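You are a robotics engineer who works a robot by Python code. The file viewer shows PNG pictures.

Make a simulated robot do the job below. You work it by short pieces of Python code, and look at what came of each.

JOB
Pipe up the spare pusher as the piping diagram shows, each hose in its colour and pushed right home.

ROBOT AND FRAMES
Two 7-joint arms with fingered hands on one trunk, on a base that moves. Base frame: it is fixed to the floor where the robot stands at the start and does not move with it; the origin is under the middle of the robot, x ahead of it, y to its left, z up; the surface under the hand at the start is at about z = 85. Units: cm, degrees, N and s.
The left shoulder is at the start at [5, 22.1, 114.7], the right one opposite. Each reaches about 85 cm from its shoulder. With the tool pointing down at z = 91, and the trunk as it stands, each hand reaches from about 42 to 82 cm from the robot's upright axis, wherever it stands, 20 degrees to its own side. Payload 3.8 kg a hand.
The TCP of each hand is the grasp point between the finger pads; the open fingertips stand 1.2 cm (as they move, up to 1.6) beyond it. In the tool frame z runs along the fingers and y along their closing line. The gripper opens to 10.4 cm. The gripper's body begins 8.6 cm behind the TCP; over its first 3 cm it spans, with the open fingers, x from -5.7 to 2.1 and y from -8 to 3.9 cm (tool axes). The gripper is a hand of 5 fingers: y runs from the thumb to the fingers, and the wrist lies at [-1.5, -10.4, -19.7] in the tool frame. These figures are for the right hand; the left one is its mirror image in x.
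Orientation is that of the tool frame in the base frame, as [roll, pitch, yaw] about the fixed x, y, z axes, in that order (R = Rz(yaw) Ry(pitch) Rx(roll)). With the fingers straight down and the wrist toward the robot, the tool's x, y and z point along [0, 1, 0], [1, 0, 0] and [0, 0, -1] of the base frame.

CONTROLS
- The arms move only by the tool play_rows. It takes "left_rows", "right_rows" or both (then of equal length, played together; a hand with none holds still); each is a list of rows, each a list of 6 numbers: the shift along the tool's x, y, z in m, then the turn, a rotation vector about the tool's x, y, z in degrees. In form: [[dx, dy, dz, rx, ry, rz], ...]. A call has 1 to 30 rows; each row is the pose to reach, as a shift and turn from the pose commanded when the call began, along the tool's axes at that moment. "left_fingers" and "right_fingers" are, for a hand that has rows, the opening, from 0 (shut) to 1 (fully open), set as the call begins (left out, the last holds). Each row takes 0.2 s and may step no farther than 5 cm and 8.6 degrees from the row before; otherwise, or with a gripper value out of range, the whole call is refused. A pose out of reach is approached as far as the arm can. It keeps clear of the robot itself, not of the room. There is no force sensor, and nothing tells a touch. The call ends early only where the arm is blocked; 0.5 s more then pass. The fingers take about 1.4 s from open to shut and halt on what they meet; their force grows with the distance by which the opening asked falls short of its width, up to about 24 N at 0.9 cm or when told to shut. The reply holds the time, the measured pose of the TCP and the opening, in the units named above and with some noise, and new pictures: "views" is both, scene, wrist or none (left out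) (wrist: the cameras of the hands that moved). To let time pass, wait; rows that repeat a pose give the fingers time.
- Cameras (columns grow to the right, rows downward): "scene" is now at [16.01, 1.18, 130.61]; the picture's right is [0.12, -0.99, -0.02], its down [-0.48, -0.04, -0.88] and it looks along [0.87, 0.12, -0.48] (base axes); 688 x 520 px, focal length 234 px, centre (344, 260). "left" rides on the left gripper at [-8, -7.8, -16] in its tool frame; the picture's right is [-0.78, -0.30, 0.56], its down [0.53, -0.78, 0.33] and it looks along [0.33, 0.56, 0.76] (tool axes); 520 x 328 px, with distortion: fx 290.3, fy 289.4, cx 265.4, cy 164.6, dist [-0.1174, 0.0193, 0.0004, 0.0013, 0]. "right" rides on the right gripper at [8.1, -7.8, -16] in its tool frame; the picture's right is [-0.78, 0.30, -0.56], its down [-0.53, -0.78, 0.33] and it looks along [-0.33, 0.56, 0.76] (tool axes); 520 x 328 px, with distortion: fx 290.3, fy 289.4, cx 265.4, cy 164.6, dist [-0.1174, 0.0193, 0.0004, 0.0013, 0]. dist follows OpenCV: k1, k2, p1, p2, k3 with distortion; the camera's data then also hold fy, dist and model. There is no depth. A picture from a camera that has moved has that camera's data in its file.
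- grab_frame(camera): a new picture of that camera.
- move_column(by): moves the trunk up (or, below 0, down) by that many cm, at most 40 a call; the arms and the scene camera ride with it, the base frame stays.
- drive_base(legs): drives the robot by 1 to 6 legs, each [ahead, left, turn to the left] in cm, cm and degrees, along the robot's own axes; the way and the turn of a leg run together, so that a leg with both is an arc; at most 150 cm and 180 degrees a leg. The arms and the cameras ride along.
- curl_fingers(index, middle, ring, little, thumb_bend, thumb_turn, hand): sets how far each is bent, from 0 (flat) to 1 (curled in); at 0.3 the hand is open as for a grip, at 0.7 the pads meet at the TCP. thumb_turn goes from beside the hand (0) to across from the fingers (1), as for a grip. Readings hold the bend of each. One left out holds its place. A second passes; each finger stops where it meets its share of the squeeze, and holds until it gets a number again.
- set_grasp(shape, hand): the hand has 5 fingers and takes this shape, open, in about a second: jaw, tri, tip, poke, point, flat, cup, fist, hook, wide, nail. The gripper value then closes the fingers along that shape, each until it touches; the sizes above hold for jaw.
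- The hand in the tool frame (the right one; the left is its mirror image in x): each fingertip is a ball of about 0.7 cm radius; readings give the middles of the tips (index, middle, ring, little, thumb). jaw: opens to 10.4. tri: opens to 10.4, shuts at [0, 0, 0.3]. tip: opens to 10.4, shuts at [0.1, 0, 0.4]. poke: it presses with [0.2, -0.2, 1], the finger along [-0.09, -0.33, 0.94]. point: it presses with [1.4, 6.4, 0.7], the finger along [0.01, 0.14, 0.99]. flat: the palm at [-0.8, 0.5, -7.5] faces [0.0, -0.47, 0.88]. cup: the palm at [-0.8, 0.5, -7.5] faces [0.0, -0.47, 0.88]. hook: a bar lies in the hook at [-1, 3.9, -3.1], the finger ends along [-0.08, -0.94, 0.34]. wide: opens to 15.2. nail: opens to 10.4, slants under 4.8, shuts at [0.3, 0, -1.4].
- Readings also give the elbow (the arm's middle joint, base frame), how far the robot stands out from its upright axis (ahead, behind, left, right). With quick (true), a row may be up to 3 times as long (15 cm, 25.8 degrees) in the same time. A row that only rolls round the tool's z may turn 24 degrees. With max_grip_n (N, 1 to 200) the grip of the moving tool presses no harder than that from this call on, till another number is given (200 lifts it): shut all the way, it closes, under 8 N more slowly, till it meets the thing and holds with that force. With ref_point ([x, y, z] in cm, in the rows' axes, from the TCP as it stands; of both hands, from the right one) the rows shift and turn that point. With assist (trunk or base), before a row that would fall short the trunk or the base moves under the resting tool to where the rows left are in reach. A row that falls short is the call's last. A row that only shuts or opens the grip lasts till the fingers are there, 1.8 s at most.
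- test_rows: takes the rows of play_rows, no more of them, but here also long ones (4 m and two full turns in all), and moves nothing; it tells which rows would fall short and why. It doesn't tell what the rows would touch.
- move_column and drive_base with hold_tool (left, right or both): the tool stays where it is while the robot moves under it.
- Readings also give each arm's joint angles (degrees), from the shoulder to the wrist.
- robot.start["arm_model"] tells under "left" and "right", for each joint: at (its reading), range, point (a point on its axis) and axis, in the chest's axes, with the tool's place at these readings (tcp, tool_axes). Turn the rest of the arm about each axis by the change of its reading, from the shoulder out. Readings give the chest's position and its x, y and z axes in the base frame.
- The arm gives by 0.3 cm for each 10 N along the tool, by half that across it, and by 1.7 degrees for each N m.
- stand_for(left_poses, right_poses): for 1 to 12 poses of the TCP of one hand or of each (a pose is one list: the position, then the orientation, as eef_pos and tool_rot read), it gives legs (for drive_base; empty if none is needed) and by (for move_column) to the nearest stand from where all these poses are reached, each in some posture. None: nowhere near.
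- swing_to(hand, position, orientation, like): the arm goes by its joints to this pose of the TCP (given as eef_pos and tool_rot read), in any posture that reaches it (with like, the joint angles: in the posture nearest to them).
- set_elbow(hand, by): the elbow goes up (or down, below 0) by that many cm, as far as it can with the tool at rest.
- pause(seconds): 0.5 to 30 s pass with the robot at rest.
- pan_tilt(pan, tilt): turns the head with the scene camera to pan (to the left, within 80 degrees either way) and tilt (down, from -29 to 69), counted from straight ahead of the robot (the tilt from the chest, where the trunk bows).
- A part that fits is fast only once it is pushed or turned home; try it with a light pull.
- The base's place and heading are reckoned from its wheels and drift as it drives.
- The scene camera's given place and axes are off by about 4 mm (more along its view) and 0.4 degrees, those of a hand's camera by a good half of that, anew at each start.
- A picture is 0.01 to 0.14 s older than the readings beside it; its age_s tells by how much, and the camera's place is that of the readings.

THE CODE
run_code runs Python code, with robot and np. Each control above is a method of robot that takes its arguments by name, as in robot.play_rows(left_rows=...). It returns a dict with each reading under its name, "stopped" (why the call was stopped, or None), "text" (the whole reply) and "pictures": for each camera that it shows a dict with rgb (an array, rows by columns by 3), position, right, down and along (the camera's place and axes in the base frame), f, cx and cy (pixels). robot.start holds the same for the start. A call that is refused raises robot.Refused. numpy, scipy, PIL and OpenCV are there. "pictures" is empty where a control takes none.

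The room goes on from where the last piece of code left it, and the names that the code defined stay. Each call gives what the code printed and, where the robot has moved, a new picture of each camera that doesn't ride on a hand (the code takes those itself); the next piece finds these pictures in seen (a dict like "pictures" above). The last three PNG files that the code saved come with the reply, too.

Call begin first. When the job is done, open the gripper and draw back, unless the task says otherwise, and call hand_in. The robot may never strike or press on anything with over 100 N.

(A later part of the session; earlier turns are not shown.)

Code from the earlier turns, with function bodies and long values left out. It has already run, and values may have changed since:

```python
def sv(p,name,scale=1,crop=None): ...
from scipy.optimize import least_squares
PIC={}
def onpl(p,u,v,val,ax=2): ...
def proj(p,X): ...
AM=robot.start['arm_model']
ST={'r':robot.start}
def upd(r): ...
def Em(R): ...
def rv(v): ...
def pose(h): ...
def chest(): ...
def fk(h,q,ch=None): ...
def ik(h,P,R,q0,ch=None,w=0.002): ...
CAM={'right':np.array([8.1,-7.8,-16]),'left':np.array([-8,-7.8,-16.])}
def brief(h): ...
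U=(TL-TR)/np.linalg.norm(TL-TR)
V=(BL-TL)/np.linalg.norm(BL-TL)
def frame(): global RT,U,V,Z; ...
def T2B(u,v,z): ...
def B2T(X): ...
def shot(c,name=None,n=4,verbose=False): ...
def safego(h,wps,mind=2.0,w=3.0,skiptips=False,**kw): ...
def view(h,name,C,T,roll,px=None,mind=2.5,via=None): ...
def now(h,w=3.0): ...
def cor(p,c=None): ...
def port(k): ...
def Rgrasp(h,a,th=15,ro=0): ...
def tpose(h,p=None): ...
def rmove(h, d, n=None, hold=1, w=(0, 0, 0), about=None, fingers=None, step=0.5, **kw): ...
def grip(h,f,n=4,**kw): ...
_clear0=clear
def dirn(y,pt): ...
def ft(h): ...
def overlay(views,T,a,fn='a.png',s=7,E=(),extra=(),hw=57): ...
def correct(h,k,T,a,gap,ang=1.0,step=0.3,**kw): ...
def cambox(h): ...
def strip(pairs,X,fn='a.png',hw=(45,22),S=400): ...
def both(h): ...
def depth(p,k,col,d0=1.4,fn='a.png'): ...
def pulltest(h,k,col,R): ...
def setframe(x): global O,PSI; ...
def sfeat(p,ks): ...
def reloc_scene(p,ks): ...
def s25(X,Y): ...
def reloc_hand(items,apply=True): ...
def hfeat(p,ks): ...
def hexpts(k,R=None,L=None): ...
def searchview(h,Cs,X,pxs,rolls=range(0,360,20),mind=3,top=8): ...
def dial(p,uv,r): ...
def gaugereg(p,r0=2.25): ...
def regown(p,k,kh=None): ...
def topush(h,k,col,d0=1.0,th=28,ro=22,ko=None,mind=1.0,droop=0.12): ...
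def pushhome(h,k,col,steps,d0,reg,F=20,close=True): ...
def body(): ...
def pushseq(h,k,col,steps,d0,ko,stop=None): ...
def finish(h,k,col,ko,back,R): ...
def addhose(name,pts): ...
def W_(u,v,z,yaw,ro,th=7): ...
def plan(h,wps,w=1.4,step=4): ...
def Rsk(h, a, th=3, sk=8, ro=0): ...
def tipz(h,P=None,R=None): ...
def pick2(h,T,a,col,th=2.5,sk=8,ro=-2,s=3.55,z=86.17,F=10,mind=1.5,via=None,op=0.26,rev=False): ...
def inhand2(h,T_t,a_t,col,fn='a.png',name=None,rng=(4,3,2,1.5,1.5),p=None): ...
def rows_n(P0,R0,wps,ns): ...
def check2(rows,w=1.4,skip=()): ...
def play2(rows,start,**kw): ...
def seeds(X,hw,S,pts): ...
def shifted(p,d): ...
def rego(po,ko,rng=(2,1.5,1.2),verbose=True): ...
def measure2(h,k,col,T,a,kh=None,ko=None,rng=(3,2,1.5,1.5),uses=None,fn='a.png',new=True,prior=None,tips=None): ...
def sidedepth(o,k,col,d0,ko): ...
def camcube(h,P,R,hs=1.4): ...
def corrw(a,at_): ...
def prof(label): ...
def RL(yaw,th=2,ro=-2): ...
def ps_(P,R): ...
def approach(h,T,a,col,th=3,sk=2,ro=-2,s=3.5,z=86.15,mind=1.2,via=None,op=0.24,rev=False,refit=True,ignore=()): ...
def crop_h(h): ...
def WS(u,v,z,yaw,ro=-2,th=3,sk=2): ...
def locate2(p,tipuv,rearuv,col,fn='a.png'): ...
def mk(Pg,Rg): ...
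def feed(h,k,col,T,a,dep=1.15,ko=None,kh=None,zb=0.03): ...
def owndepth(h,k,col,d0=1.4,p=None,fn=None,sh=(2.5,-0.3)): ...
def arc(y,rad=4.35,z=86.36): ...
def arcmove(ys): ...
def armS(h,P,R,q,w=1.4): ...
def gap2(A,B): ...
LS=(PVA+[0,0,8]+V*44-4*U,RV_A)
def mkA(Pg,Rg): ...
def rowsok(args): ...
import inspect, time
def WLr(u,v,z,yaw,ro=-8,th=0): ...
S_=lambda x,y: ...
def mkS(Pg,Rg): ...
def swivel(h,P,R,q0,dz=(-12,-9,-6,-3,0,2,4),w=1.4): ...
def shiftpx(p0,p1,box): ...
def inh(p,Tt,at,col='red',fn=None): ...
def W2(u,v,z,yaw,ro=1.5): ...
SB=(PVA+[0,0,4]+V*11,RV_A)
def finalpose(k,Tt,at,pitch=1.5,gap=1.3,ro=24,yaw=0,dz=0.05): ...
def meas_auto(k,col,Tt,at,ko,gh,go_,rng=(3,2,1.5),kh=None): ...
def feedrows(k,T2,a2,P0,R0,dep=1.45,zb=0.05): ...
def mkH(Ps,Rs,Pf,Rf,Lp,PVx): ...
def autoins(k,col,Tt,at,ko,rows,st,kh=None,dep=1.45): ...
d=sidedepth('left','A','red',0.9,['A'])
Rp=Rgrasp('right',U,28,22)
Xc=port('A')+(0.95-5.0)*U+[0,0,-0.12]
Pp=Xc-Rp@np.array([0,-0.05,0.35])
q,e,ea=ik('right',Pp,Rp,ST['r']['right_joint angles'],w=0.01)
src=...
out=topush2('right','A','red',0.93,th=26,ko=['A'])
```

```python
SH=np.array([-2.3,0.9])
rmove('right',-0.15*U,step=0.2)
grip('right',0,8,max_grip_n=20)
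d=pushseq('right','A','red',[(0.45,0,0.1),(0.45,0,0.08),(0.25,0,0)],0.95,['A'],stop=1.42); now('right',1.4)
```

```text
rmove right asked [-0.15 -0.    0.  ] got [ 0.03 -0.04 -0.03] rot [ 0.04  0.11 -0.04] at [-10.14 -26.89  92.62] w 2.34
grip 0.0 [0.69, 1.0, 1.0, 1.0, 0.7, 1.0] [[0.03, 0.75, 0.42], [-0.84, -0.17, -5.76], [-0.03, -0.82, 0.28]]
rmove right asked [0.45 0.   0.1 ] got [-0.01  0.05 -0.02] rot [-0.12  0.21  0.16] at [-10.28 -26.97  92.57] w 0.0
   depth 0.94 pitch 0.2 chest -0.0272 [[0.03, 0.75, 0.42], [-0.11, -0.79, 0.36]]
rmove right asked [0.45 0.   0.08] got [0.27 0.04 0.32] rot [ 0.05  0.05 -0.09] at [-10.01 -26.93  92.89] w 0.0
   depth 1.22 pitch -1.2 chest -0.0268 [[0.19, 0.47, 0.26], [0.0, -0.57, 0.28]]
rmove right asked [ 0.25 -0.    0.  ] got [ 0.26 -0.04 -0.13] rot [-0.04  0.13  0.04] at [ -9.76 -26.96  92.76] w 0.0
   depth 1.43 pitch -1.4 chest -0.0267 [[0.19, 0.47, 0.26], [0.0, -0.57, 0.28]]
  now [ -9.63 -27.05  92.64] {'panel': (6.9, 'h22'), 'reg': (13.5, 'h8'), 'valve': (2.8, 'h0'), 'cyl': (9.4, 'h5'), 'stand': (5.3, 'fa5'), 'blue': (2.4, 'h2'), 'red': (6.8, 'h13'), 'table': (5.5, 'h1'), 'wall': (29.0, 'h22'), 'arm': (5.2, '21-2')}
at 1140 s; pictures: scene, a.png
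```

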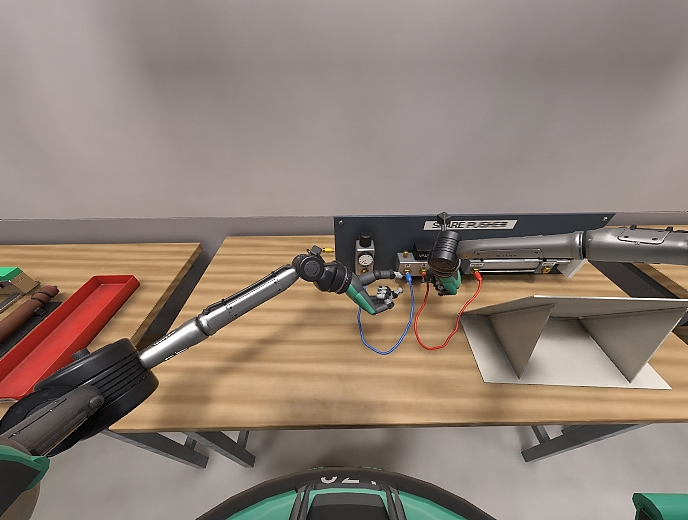

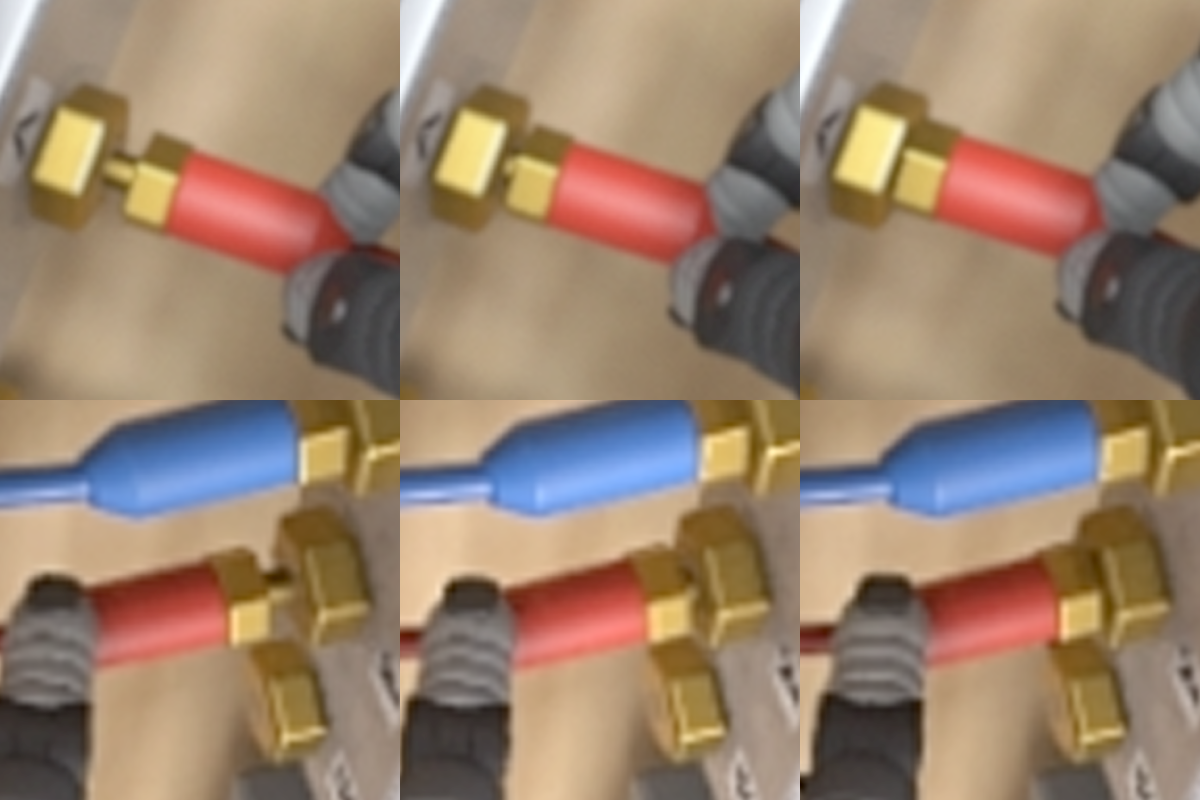

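```python
print(owndepth('right','A','red',sh=(3.8,0.8)))
for st_ in [(0.16,0,0),(0.14,0,-0.04),(0.1,0,0)]:
    rmove('right',RT@np.array(st_),step=0.15,hold=2); print(sidedepth('left','A','red',1.45,['A'])[:2],owndepth('right','A','red',sh=(3.8,0.8)),ft('right'))
strip([(shot('right',n=2),shot('left',n=2))],port('A')-1.0*U,'a.png',hw=(30,20),S=700)
```

```text
(1.497, array([ 1.3, -0.7]))
rmove right asked [ 0.16 -0.    0.  ] got [-0.   -0.01 -0.01] rot [0.01 0.03 0.04] at [ -9.76 -26.97  92.75] w 0.0
(np.float64(1.4363860046517665), np.float64(-0.6222572698688912)) (1.498, array([ 1.4, -0.7])) [[0.19, 0.47, 0.26], [0.0, -0.57, 0.28]]
rmove right asked [ 0.14 -0.   -0.04] got [ 0.1  -0.08 -0.12] rot [-0.04  0.09  0.04] at [ -9.65 -27.05  92.63] w 0.0
(np.float64(1.4511285267862202), np.float64(-1.103511449837464)) (1.509, array([ 1.4, -0.5])) [[0.21, 0.41, 0.28], [0.0, -0.57, 0.28]]
rmove right asked [0.1 0.  0. ] got [-0.   -0.   -0.01] rot [-0.    0.01 -0.01] at [ -9.66 -27.05  92.62] w 0.0
(np.float64(1.4648766029013016), np.float64(-0.896185829964591)) (1.508, array([ 1.1, -0.5])) [[0.21, 0.41, 0.28], [0.0, -0.57, 0.28]]
at 1143 s; pictures: scene, a.png
```

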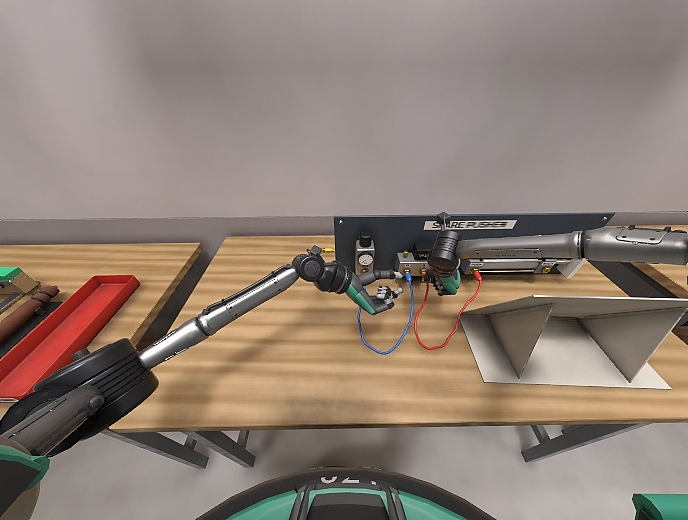

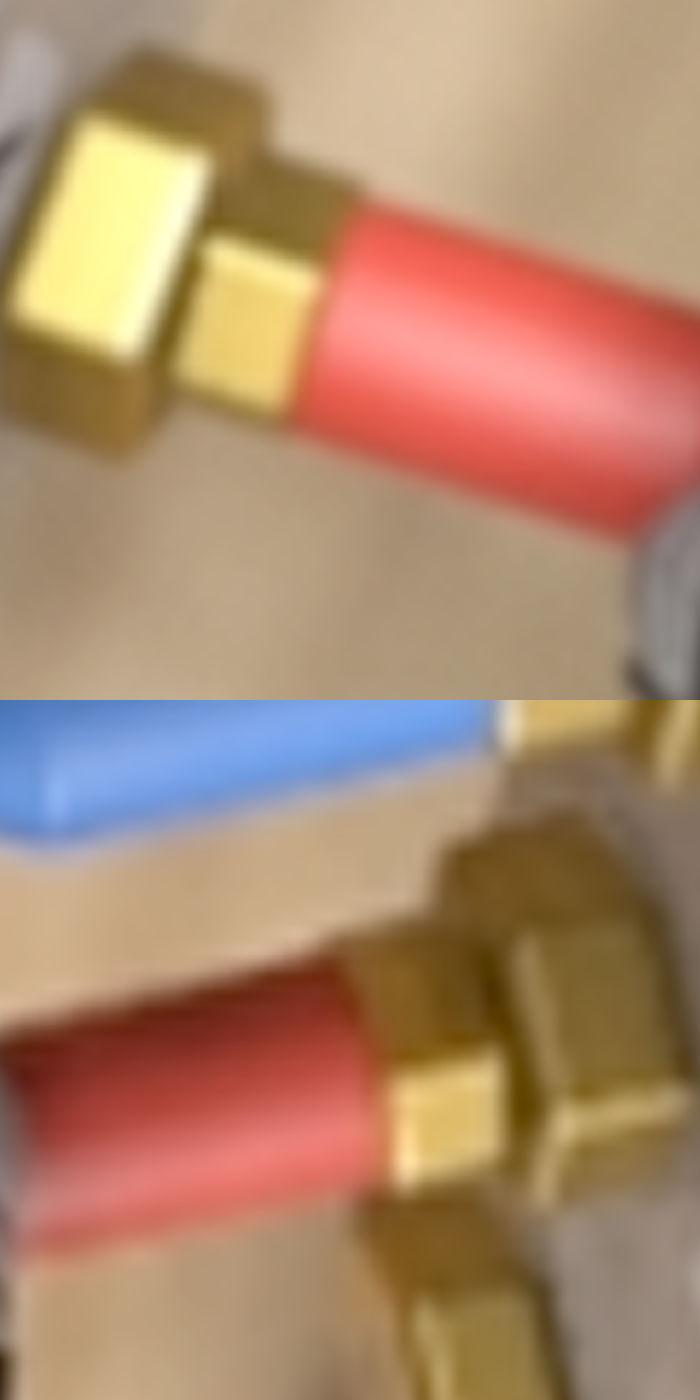

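```python
finish('right','A','red',['A'],0.8,out[0]); print(owndepth('right','A','red',sh=(3.0,0.8))); now('right',2.5)
```

```text
rmove right asked [-0.8 -0.   0. ] got [-0.03  0.11  0.18] rot [ 0.18 -0.41 -0.02] at [ -9.69 -26.94  92.8 ] w 0.0
grip 2.68 [0.59, 0.93, 0.95, 0.96, 0.6, 1.0] [[-0.01, 2.14, 0.41], [-0.94, -0.4, -4.76], [0.04, -2.09, 0.25]]
released: depth 1.47
to [ -8.22 -27.13  92.81] meas-target [-0.08  0.05  0.09] [-0.04 -0.12  0.05] [ 0.07 -0.01 -0.04] w 2.68
grip 1.24 [0.66, 1.0, 1.0, 1.0, 0.65, 1.0] [[0.11, 1.19, 0.39], [-0.81, -0.2, -5.81], [-0.01, -1.39, 0.27]]
rmove right asked [-0.3 -0.   0. ] got [-0.22  0.04 -0.05] rot [-0.08 -0.14 -0.  ] at [ -8.5  -27.06  92.82] w 1.24
rmove right asked [0.3 0.  0. ] got [ 0.13  0.   -0.12] rot [ 0.01  0.18 -0.05] at [ -8.37 -27.06  92.7 ] w 1.24
grip 2.6 [0.59, 0.93, 0.95, 0.96, 0.6, 1.0] [[0.01, 2.03, 0.41], [-0.98, -0.34, -4.76], [0.01, -2.15, 0.26]]
rmove right asked [-1.54 -1.17  2.92] got [-1.53 -1.13  3.12] rot [ 0.   -0.03  0.04] at [ -9.9  -28.21  95.85] w 2.6
pull test depths 1.47 1.51 1.49
(1.454, array([-0.2, -0.6]))
  now [ -9.98 -28.26  95.67] {'panel': (8.2, 'h0'), 'reg': (14.6, 'h8'), 'valve': (3.2, 'h0'), 'cyl': (8.7, 'h5'), 'stand': (5.5, 'h16'), 'blue': (4.8, 'h2'), 'red': (8.7, 'h6'), 'table': (8.3, 'h1'), 'wall': (29.6, 'h22'), 'arm': (8.0, '20-2')}
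at 1154 s; pictures: scene, a.png
```

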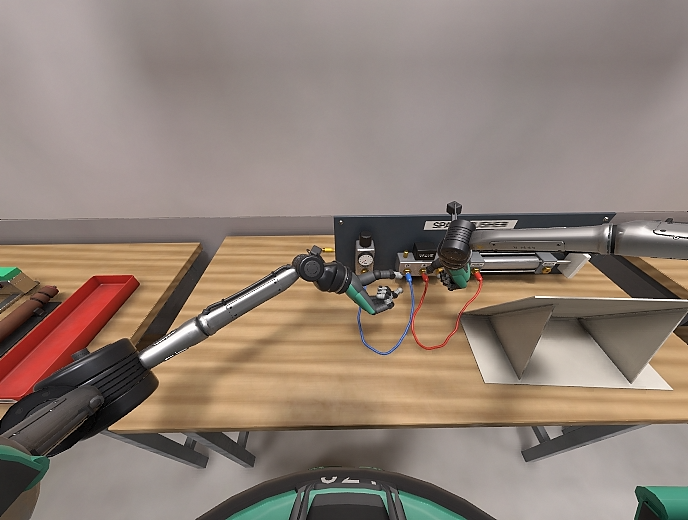

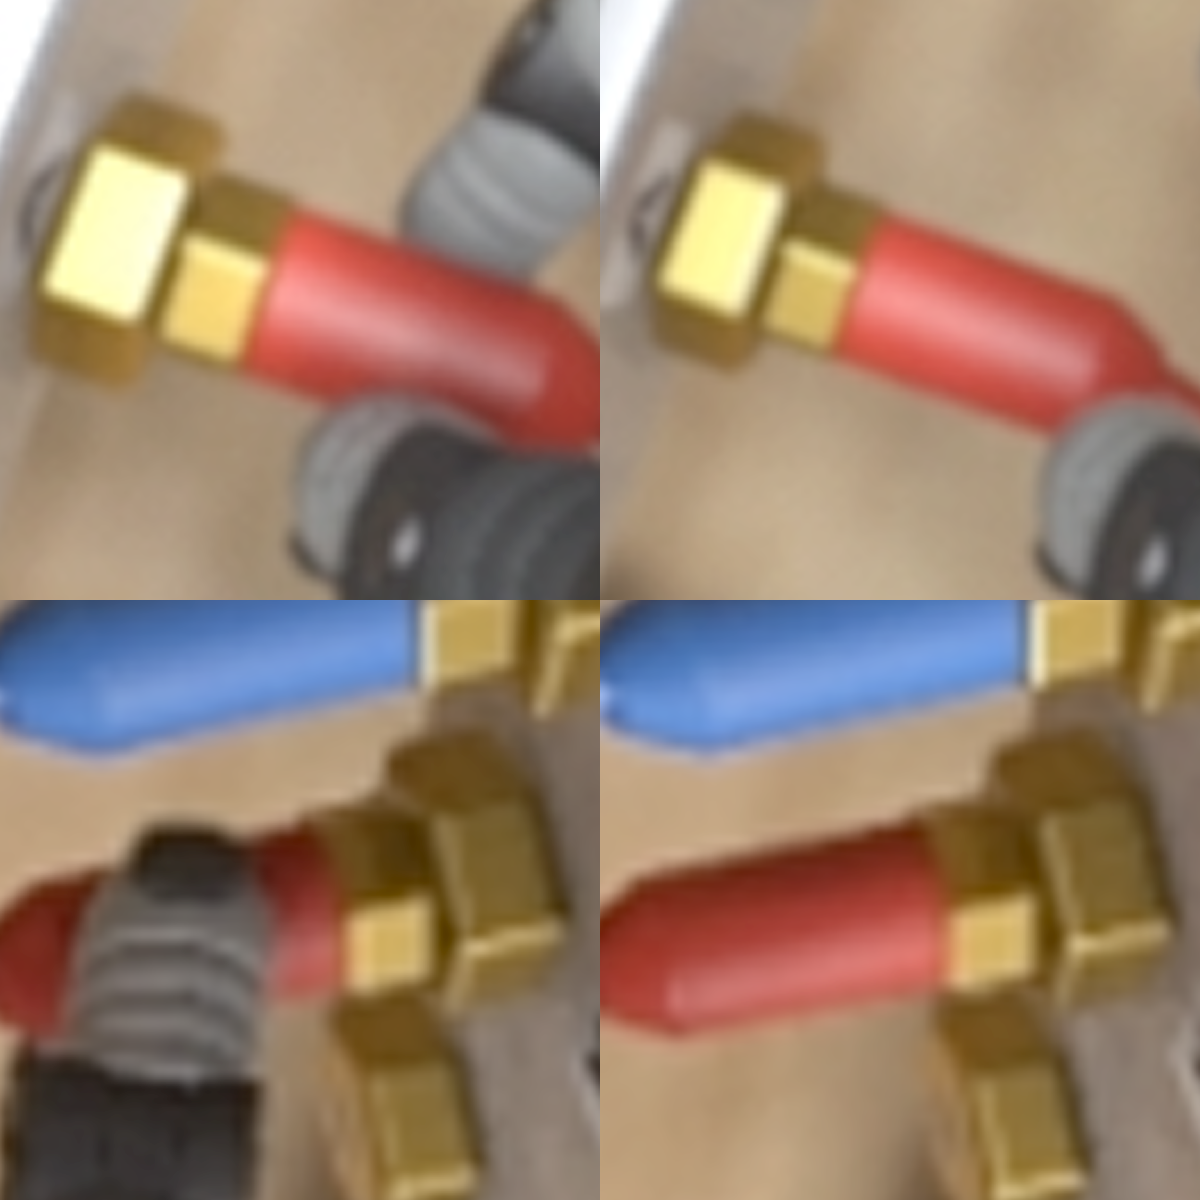

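```python
r=safego('left',[SB,LS],2.5); assert r
P,R=tpose('right')
r=safego('right',[(P+[0,0,8]-1*U,R),W_(-14,-30,116,0,18)],2.5); assert r
upd(robot.set_grasp(shape='tri',hand='right')); grip('right',0.24,3)
res=searchview('right',[(4,-30,135),(6,-30,138),(2,-30,140),(6,-40,138)],T2B(12,-30,85.5),[(200,130),(160,160)],rolls=range(0,360,30),top=6)
p=shot('scene','sc',3); sv(p,'b.png',4,(300,200,560,400))
```

```text
path: worst clearance ('blue', 8.4, 'h5', 0) ik err 0.01 q end [ 15.41  88.62 -26.39  93.72 146.87 -75.09 103.11]
left pos [57.88, 28.7, 110.57] rot [-87.1, -15.3, -159.7] w 2.79 q [12.7, 86.5, -22.2, 93.0, 144.6, -76.1, 104.3] elb [19.3, 44.66, 126.49] t 1157.9
path: worst clearance ('valve', 3.8, 'h0', 0) ik err 0.01 q end [ 120.64   47.84 -114.31   92.81  -89.46   95.03  -47.85]
right pos [73.27, -28.8, 116.01] rot [-161.6, -6.7, 4.2] w 2.6 q [118.6, 48.3, -112.5, 92.7, -90.8, 95.2, -48.2] elb [43.87, -46.84, 137.98] t 1159.9
grip 2.52 [0.61, 0.61, 0.95, 0.96, 0.6, 1.0] [[0.99, 1.94, 0.4], [-0.88, 1.79, 0.34], [-0.07, -1.94, 0.3]]
(2, -30, 140) (160, 160) 330 64.7 [  0.83 -35.92 121.4 ] [ 107.17   23.73 -102.38   24.83  -83.51   80.14 -142.48] ('panel', 10.3, 'h1')
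(2, -30, 140) (160, 160) 0 64.7 [ -1.49 -32.88 120.97] [ 112.02   33.97 -106.39   51.9   -87.35   83.55  -96.25] ('panel', 9.9, 'h1')
(2, -30, 140) (160, 160) 30 64.7 [ -2.   -29.06 120.88] [ 112.88   31.03 -107.1    55.98  -86.24   89.7   -60.07] ('panel', 9.9, 'h1')
(2, -30, 140) (160, 160) 60 64.7 [ -0.56 -25.49 121.14] [ 110.68   20.39 -106.03   43.94  -82.32   95.48  -31.68] ('panel', 9.9, 'h1')
(2, -30, 140) (200, 130) 60 64.7 [  1.99 -23.79 121.46] [ 109.87   22.16 -104.16   46.62  -82.26   86.7   -28.44] ('panel', 9.8, 'h1')
(2, -30, 140) (200, 130) 330 64.7 [ -0.82 -33.36 120.94] [ 105.54   21.7   -98.78   20.05  -78.93   85.96 -143.88] ('panel', 9.6, 'h1')
at 1163 s; pictures: scene, b.png
```

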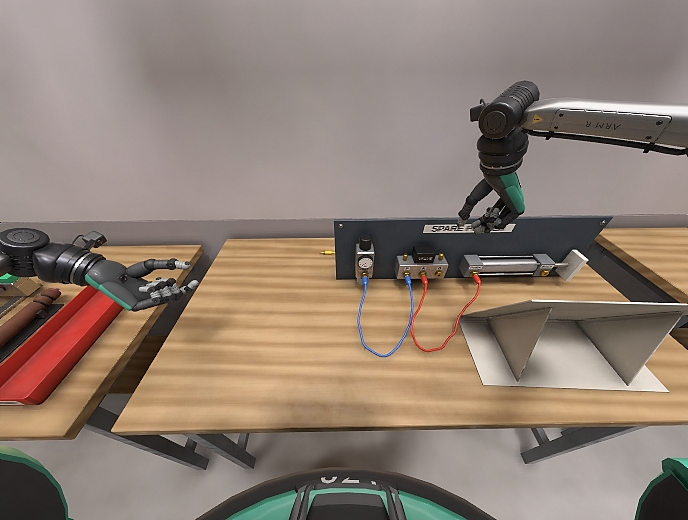

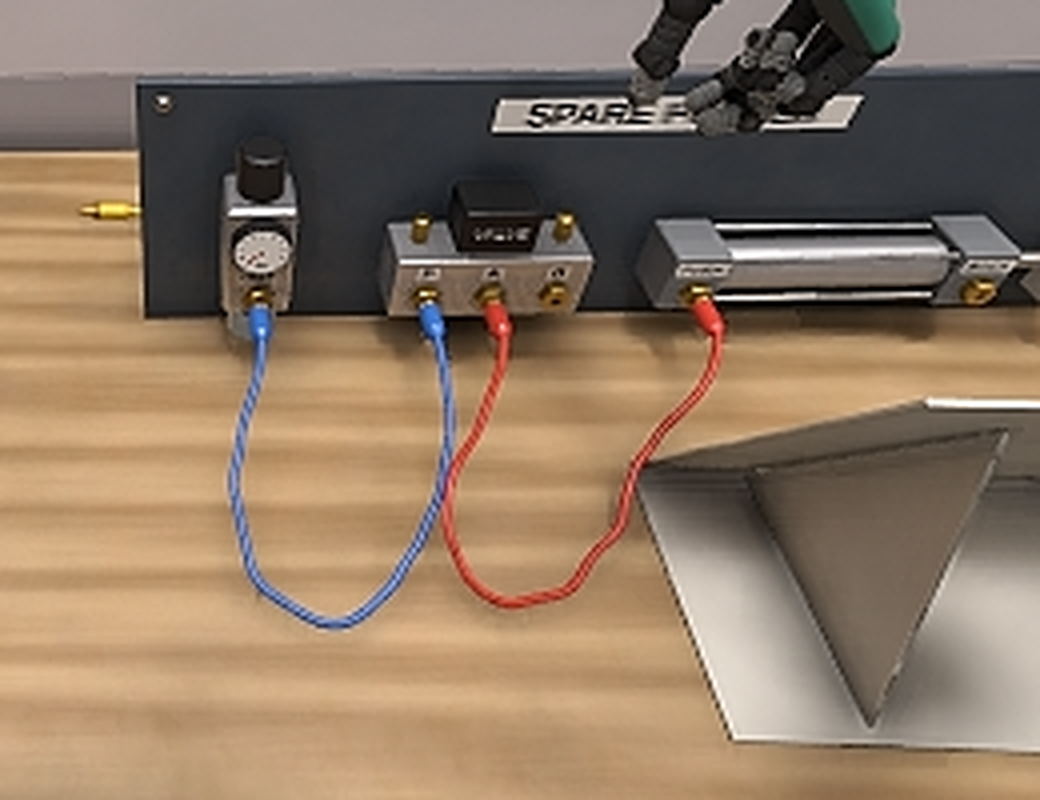

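```python
p=view('right','yb',(3,-28,139),(12,-28,85.5),30,(160,160)); sv(p,'a.png',2.5)
Ry=Rgrasp('left',-V,-28,0); Py=T2B(12.9,3.4,86.4)
print(Em(Ry),B2T(Py+Ry@np.array([1.5,-10.4,-19.7])),B2T(Py+Ry@CAM['left']),_clear0('left',Py,Ry,2.4,None,True))
c,C=chest()
for turn in(0,-15,-22,-30):
  for dz in(0,-10):
    b=np.r_[ST['r']['robot x, y, heading'][:2],0]; Rt=rv([0,0,turn]); ch=(b+Rt@(c-b)+[0,0,dz],Rt@C)
    q,e,ea=ik('left',Py,Ry,[50,35,-70,60,70,-30,20],ch); print(turn,dz,q.round(0),round(e+ea,2),B2T(fk('left',q,ch)[2][3]).round(0))
print(AM['left']['range'])
```

```text
path: worst clearance ('panel', 8.5, 'h0', 3) ik err 0.02 q end [ 111.38   27.68 -107.1    52.69  -85.87   89.23  -62.4 ]
right pos [85.27, -24.87, 120.1] rot [-153.4, -11.4, 0.9] w 2.53 q [110.9, 27.6, -106.1, 52.1, -86.7, 90.0, -62.7] elb [49.42, -37.49, 137.59] t 1165.1
[-180.   -28.    96.1] [  2.5   -4.52 104.5 ] [  5.1  -11.18  96.77] {'panel': (-4.3, 'h21'), 'reg': (-2.4, 'h21'), 'valve': (5.8, 'h22'), 'cyl': (26.1, 'h22'), 'stand': (30.5, 'h22'), 'blue': (8.6, 'h22'), 'red': (29.2, 'h22'), 'table': (1.5, 'h3'), 'wall': (5.1, 'h5')}
0 0 [ 68. -11. -77.  11.  18. -43.  42.] 18.88 [-37.  11. 119.]
0 -10 [ 77. -12. -82.  11.  30. -50.  35.] 14.77 [-36.  10. 113.]
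-15 0 [ 68.   2. -80.  11.  26. -47.  43.] 10.4 [-32.   9. 118.]
-15 -10 [ 76.   1. -74.  11.  27. -56.  34.] 5.75 [-31.   8. 112.]
-22 0 [ 68.   8. -80.  11.  29. -49.  43.] 6.35 [-30.   8. 118.]
-22 -10 [ 76.   8. -72.  11.  27. -58.  34.] 1.45 [-28.   7. 112.]
-30 0 [ 67.  16. -86.  11.  38. -50.  44.] 1.77 [-27.   6. 118.]
-30 -10 [ 75.  32. -85.  41.  37. -68.  45.] 0.0 [-24.  14. 112.]
[[-66.0, 170.0], [-23.0, 147.0], [-147.0, 147.0], [2.0, 144.0], [-164.0, 164.0], [-115.0, 115.0], [-172.0, 172.0]]
at 1165 s; pictures: scene, a.png
```

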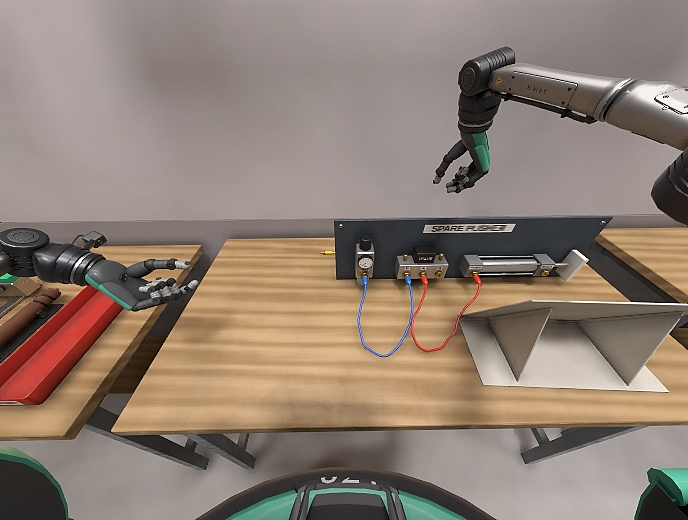

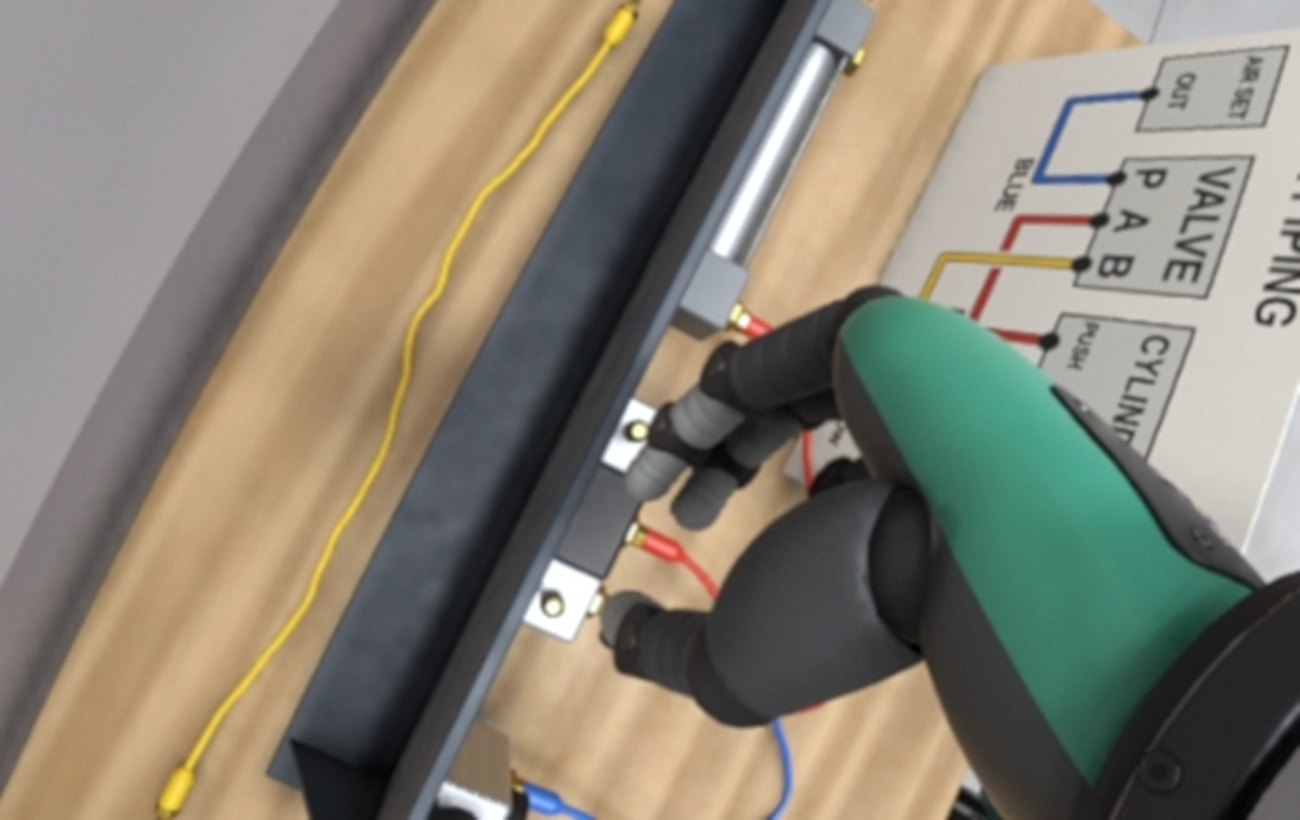

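```python
pc=cor(PIC['yb']); print([B2T(onpl(pc,x/2.5,y/2.5,85.5)).round(1).tolist() for x,y in [(185,770),(215,720),(305,605),(375,465),(415,320),(485,195),(560,100),(612,42),(632,3),(268,773)]])
for th,ro in((28,0),(28,-6)):
  Ry=Rgrasp('left',-V,th,ro)
  print(Em(Ry),B2T(Py+Ry@np.array([1.5,-10.4,-19.7])),B2T(Py+Ry@CAM['left']),_clear0('left',Py,Ry,2.4,None,True))
  for turn,fw in((0,0),(0,4),(-15,0),(-22,0),(-22,3),(-30,0)):
    for dz in(0,-10,-18):
      b=np.r_[ST['r']['robot x, y, heading'][:2],0]; Rt=rv([0,0,turn]); ch=(b+Rt@(c-b)+[0,0,dz]+fw*U,Rt@C)
      q,e,ea=ik('left',Py,Ry,[50,35,-70,60,70,-30,20],ch); print(turn,fw,dz,q.round(0),round(e+ea,2),B2T(fk('left',q,ch)[2][3]).round(0))
print(robot.stand_for(left_poses=[list(Py)+list(Em(Rgrasp('left',-V,28,0)))])['text'])
```

```text
[[13.8, 2.0, 85.5], [13.4, -2.2, 85.5], [11.3, -12.2, 85.5], [11.4, -23.1, 85.5], [13.8, -33.6, 85.5], [13.8, -44.4, 85.5], [12.5, -54.0, 85.5], [11.3, -60.6, 85.5], [11.6, -64.6, 85.5], [8.5, -0.3, 85.5]]
[-180.    28.    96.1] [  2.5   13.97 103.09] [  5.1    3.85 104.28] {'panel': (2.0, 'h22'), 'reg': (8.3, 'h22'), 'valve': (22.6, 'h22'), 'cyl': (42.8, 'h22'), 'stand': (45.2, 'h22'), 'blue': (17.4, 'h22'), 'red': (41.3, 'h21'), 'table': (1.5, 'h4'), 'wall': (5.1, 'h6')}
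0 0 0 [ 65.   0. -53.  11.  77. -25.   2.] 13.37 [-36.  17. 118.]
0 0 -10 [ 74.   1. -60.  11.  82. -33.   7.] 8.88 [-35.  17. 112.]
0 0 -18 [ 80.   1. -56.  11.  77. -41.  10.] 6.63 [-34.  17. 107.]
0 4 0 [ 64.   0. -56.  11.  81. -26.   0.] 7.76 [-32.  17. 118.]
0 4 -10 [ 74.   1. -62.  11.  85. -36.   5.] 2.77 [-31.  17. 112.]
0 4 -18 [ 81.   1. -58.  11.  79. -44.   9.] 0.3 [-30.  17. 107.]
-15 0 0 [ 64.  15. -61.  11.  96. -27.  -3.] 5.13 [-31.  16. 117.]
-15 0 -10 [ 71.  19. -57.  17.  84. -38.   7.] 0.02 [-29.  18. 111.]
-15 0 -18 [ 74.  29. -62.  37.  77. -45.  25.] 0.0 [-29.  23. 105.]
-22 0 0 [ 62.  22. -51.  11.  93. -29.  -6.] 1.4 [-28.  16. 117.]
-22 0 -10 [ 63.  40. -60.  44.  78. -37.  27.] 0.0 [-28.  24. 109.]
-22 0 -18 [ 68.  45. -60.  53.  74. -46.  35.] 0.0 [-28.  26. 104.]
-22 3 0 [ 54.  36. -59.  39.  81. -27.  21.] 0.0 [-27.  23. 115.]
-22 3 -10 [ 59.  48. -61.  59.  71. -37.  40.] 0.0 [-27.  28. 109.]
-22 3 -18 [ 64.  52. -60.  67.  70. -46.  44.] 0.0 [-26.  30. 103.]
-30 0 0 [ 50.  43. -55.  37.  87. -27.  16.] 0.0 [-27.  22. 115.]
-30 0 -10 [ 55.  56. -59.  58.  77. -35.  37.] 0.0 [-27.  27. 110.]
-30 0 -18 [ 61.  61. -58.  66.  75. -44.  41.] 0.0 [-27.  29. 104.]
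[173.21  27.83  92.92] [  0.81  13.97 101.91] [  3.27   3.85 103.37] {'panel': (0.9, 'h22'), 'reg': (7.6, 'h22'), 'valve': (22.0, 'h22'), 'cyl': (42.5, 'h22'), 'stand': (44.0, 'h22'), 'blue': (15.9, 'h22'), 'red': (39.5, 'h22'), 'table': (1.3, 'h7'), 'wall': (5.4, 'h6')}
0 0 0 [ 64.   0. -54.  11.  83. -20.  -5.] 11.47 [-37.  17. 117.]
0 0 -10 [ 72.   1. -58.  11.  83. -28.   2.] 6.71 [-35.  17. 111.]
0 0 -18 [ 80.   1. -60.  11.  83. -36.   6.] 4.21 [-34.  17. 107.]
0 4 0 [ 63.   0. -57.  11.  89. -21.  -8.] 6.0 [-33.  17. 117.]
0 4 -10 [ 72.   1. -58.  11.  84. -31.  -0.] 0.66 [-31.  17. 111.]
0 4 -18 [ 75.  12. -65.  35.  74. -39.  23.] 0.0 [-31.  23. 104.]
-15 0 0 [ 62.  15. -54.  11.  97. -22. -12.] 3.43 [-31.  16. 117.]
-15 0 -10 [ 65.  28. -61.  35.  78. -31.  19.] 0.0 [-30.  22. 109.]
-15 0 -18 [ 70.  34. -62.  48.  72. -39.  31.] 0.0 [-30.  25. 103.]
-22 0 0 [ 57.  25. -48.  19.  92. -24.  -7.] 0.02 [-29.  18. 115.]
-22 0 -10 [ 59.  43. -61.  52.  72. -30.  33.] 0.0 [-29.  26. 108.]
-22 0 -18 [ 65.  49. -60.  60.  69. -39.  39.] 0.0 [-29.  28. 103.]
-22 3 0 [ 51.  39. -61.  46.  74. -19.  28.] 0.0 [-28.  25. 115.]
-22 3 -10 [ 54.  50. -59.  65.  62. -31.  46.] 0.0 [-28.  29. 108.]
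-22 3 -18 [ 60.  54. -58.  72.  63. -40.  48.] 0.0 [-27.  31. 103.]
-30 0 0 [ 47.  46. -57.  44.  83. -18.  22.] 0.0 [-28.  24. 115.]
-30 0 -10 [ 52.  59. -59.  64.  69. -28.  44.] 0.0 [-28.  29. 109.]
-30 0 -18 [ 58.  64. -57.  71.  69. -37.  47.] 0.0 [-28.  30. 104.]
legs: [[15.0, 0.0, 0.0]]
by: -20.0
at 1165 s; pictures: scene
```

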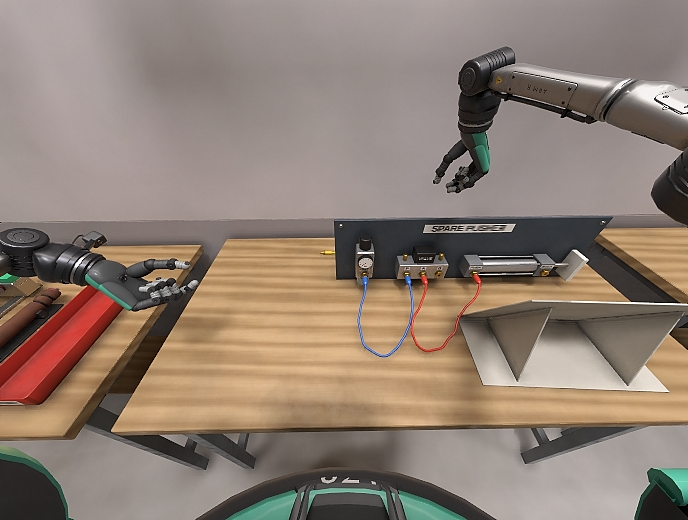

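```python
r=safego('right',[W_(-14,-26,126,0,18),W_(-30,-24,132,0,12)],4); assert r
wl=[(T2B(-25,34,120),Rgrasp('left',-dirn(100,0),20,0))]
plan('left',wl,step=10)
r=safego('left',wl,4); assert r
r=upd(robot.pan_tilt(pan=0,tilt=68)); sv(r['pictures']['scene'],'a.png',2); print(r['stands out'])
```

```text
path: worst clearance ('panel', 10.5, 'h0', 0) ik err 0.01 q end [ 151.56   47.39 -114.57  113.5   -65.66  114.    -33.68]
right pos [56.62, -24.37, 131.92] rot [-167.7, -6.8, 4.6] w 2.53 q [150.3, 47.6, -113.4, 113.3, -66.1, 114.5, -33.2] elb [36.68, -47.07, 147.36] t 1167.9
[-23.  29. 112.] [ 16.  86. -21.  94. 136. -79.  99.] [-59.  49. 127.] 0.0 {}
[-23.  30. 113.] [ 18.  87. -19.  95. 129. -80.  92.] [-59.  49. 128.] 0.0 {}
[-24.  30. 114.] [ 20.  89. -18.  98. 124. -79.  85.] [-59.  49. 129.] 0.0 {}
[-24.  31. 115.] [ 21.  93. -18. 101. 121. -76.  77.] [-60.  49. 131.] 0.0 {}
[-24.  32. 116.] [ 24.  99. -20. 105. 119. -71.  68.] [-61.  49. 133.] 0.0 {}
[-24.  32. 117.] [ 28. 104. -24. 110. 117. -65.  60.] [-63.  48. 136.] 0.0 {}
[-25.  33. 118.] [ 33. 109. -28. 115. 114. -58.  51.] [-65.  48. 137.] 0.0 {}
[-25.  33. 119.] [ 39. 113. -33. 119. 112. -51.  43.] [-67.  47. 139.] 0.0 {}
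[-25.  34. 120.] [ 44. 118. -38. 124. 109. -44.  34.] [-69.  47. 140.] 0.0 {}
path: worst clearance ('table', 20.8, 'h5', 0) ik err 0.01 q end [ 43.87 117.68 -37.89 123.82 109.49 -43.99  33.5 ]
left pos [55.1, 33.6, 120.09] rot [-179.7, 20.0, 106.3] w 2.79 q [43.6, 117.7, -37.6, 123.8, 109.6, -44.2, 33.7] elb [10.19, 41.55, 139.57] t 1172.6
[44.1, 37.9, 55.9, 49.1]
at 1174 s; pictures: scene, a.png
```

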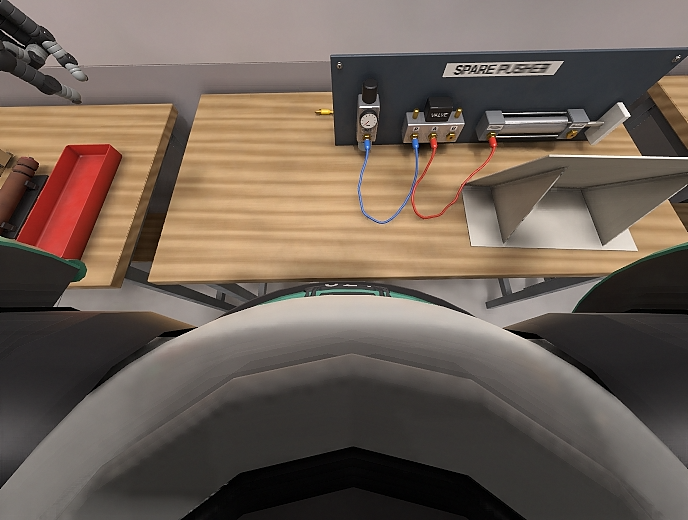

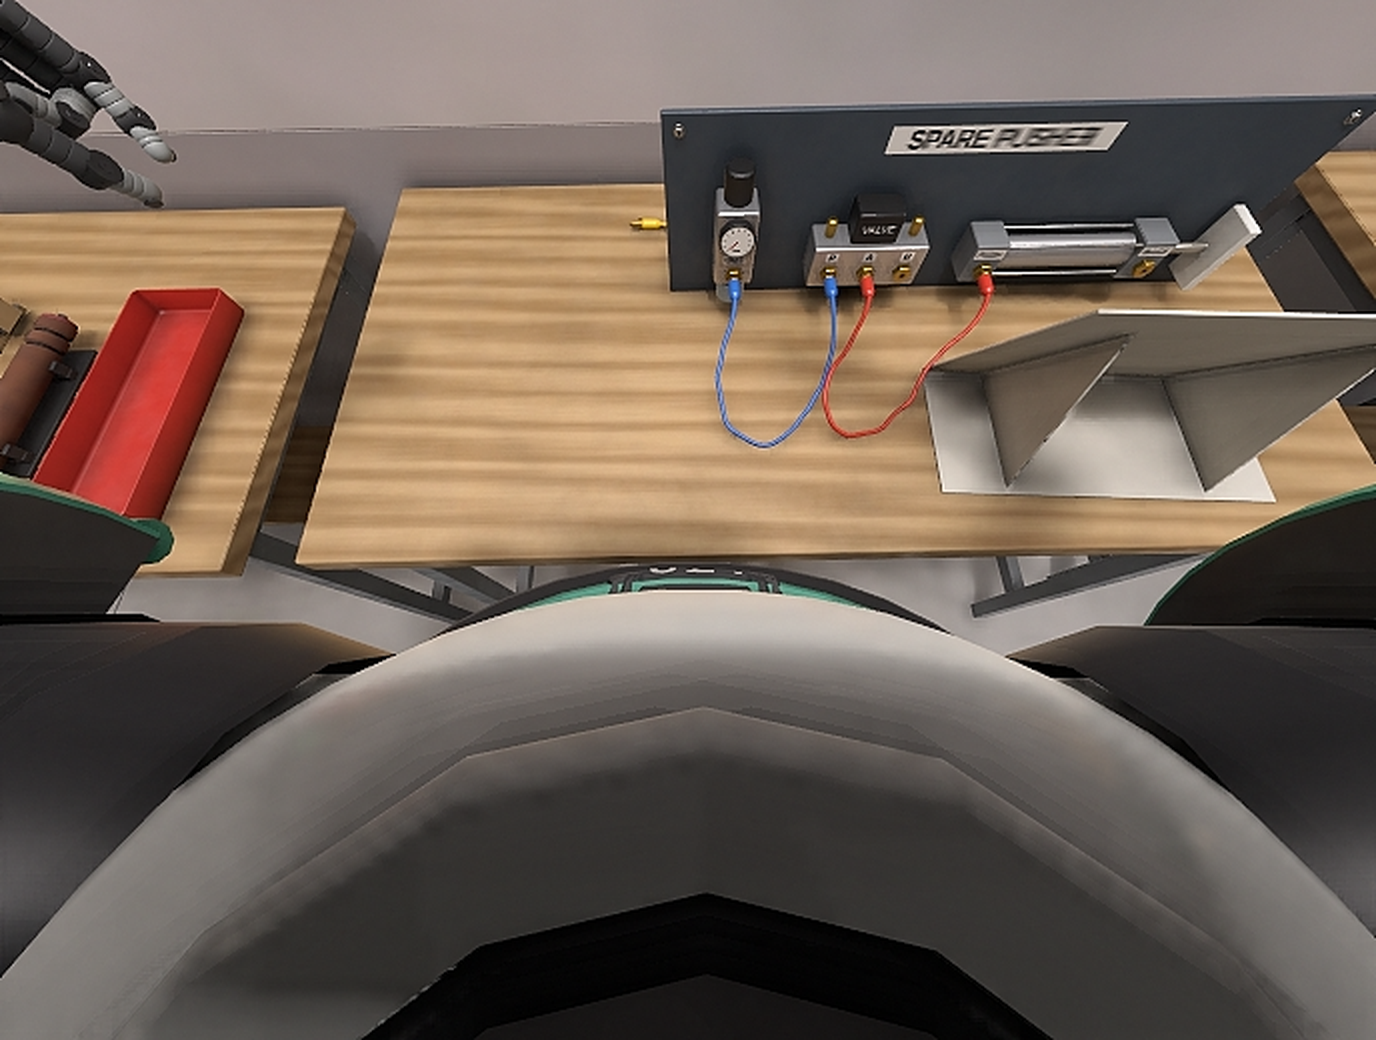

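```python
upd(robot.pan_tilt(pan=0,tilt=40))
res=searchview('left',[(-44,42,112),(-42,46,118),(-46,48,110)],T2B(-52,-3,65),[(380,130),(340,90)],rolls=range(0,360,30),top=0)
q0=np.array(ST['r']['left_joint angles']); res.sort(key=lambda x:np.abs(x[6]-q0).max())
for x in res[:6]: print(x[0],x[1],x[2],x[4],x[6].round(0),x[7])
```

```text
(-42, 46, 118) (380, 130) 300 [-52.75  33.37 107.72] [ 32. 139. -75. 129. 145. -68.  60.] ('table', 19.0, 'h5')
(-42, 46, 118) (380, 130) 330 [-52.77  36.7  104.65] [ 38. 131. -82. 120. 141. -67.  30.] ('table', 16.0, 'h6')
(-42, 46, 118) (340, 90) 300 [-51.62  31.04 109.98] [ 34. 138. -77. 128. 154. -72.  59.] ('table', 20.4, 'h5')
(-44, 42, 112) (380, 130) 300 [-54.61  29.4  101.54] [ 27. 132. -82. 133. 142. -52.  56.] ('table', 12.7, 'h5')
(-42, 46, 118) (340, 90) 330 [-53.39  34.44 107.17] [ 38. 130. -82. 119. 148. -74.  29.] ('table', 17.5, 'h6')
(-42, 46, 118) (340, 90) 0 [-52.75  37.84 103.9 ] [ 39. 120. -82. 109. 144. -76.   1.] ('table', 14.5, 'h13')
at 1175 s; pictures: scene
```

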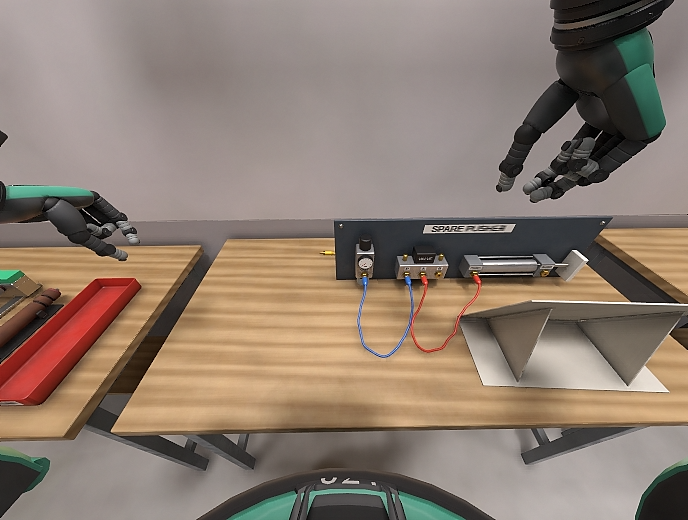

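```python
PL0=pose('left')
p=view('left','tb',(-41,46,118),(-52,-3,65),330,(340,90),mind=4); sv(p,'a.png',2.5); print(ST['r']['stands out'])
```

```text
path: worst clearance ('table', 17.1, 'h6', 10) ik err 0.01 q end [ 39.25 127.37 -81.56 117.23 146.38 -75.87  28.94]
left pos [27.81, 31.8, 107.09] rot [-97.7, 9.1, 162.9] w 2.79 q [39.9, 127.0, -81.7, 117.0, 145.8, -76.0, 29.5] elb [7.53, 39.72, 141.31] t 1179.2
[37.8, 37.9, 61.7, 49.1]
at 1179 s; pictures: scene, a.png
```

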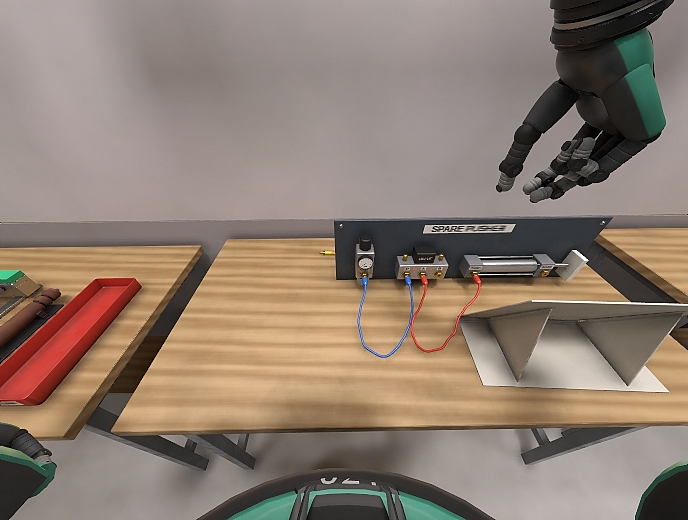

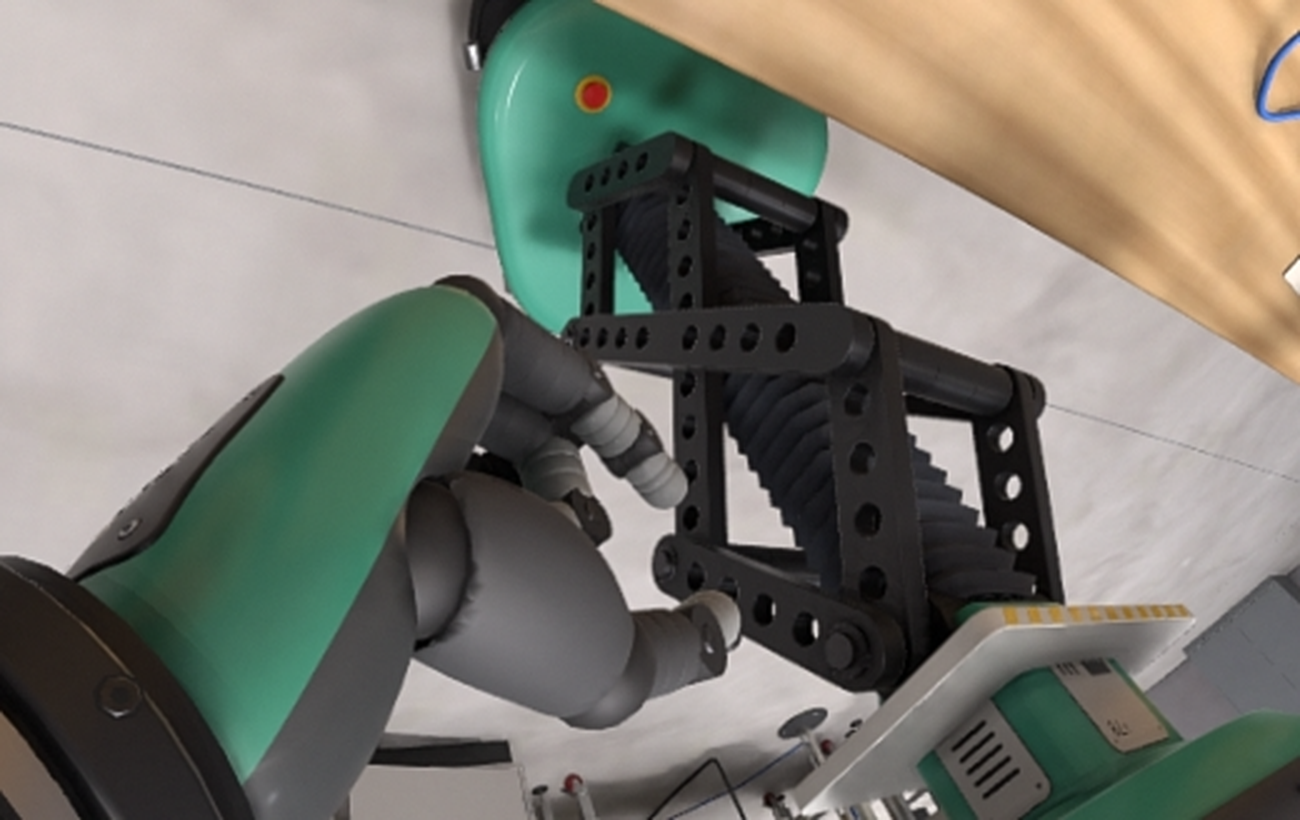

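```python
def joint(p,uvL,uvR):
    pc=cor(p); b=np.r_[ST['r']['robot x, y, heading'][:2],0]; Rb=rv([0,0,ST['r']['robot x, y, heading'][2]])
    f=lambda x:np.r_[proj(pc,b+Rb@np.array([x[0],x[1],x[2]]))-uvL,proj(pc,b+Rb@np.array([x[0],-x[1],x[2]]))-uvR]
    s=least_squares(f,[12,10,80]); return s.x.round(1),np.abs(s.fun).max().round(1)
print(joint(p,np.array([855,340])/2.5,np.array([1030,390])/2.5),joint(p,np.array([680,155])/2.5,np.array([835,220])/2.5))
print('plate',joint(p,np.array([985,612])/2.5,np.array([1195,612])/2.5))
r=upd(robot.move_column(by=-8)); print(r['chest position'],r['stands out']); now('right'); now('left')
p=shot('left','tb2',2); sv(p,'a.png',2.5)
```

```text
(array([ 9.9, 11.5, 83.9]), np.float64(1.7)) (array([ 9.7, 11.5, 49.4]), np.float64(0.5))
plate (array([  6.3,  14.7, 105. ]), np.float64(1.6))
[18.27, -6.79, 121.26] [37.8, 37.9, 61.8, 49.6]
  now [-29.82 -23.98 123.97] {'panel': (31.3, 'h0'), 'reg': (32.8, 'h2'), 'valve': (33.3, 'h0'), 'cyl': (38.4, 'h0'), 'stand': (14.2, 'h1'), 'blue': (34.8, 'h0'), 'red': (36.4, 'h1'), 'table': (37.1, 'h1'), 'wall': (43.3, 'h22'), 'arm': (59.9, '21-24')}
  now [-52.37  34.99  98.99] {'panel': (58.4, 'h22'), 'reg': (60.4, 'h0'), 'valve': (70.4, 'h0'), 'cyl': (87.7, 'h0'), 'stand': (71.6, 'h0'), 'blue': (49.1, 'h0'), 'red': (51.9, 'h0'), 'table': (9.1, 'h6'), 'wall': (59.9, 'h22'), 'arm': (59.9, '24-21')}
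at 1181 s; pictures: scene, a.png
```

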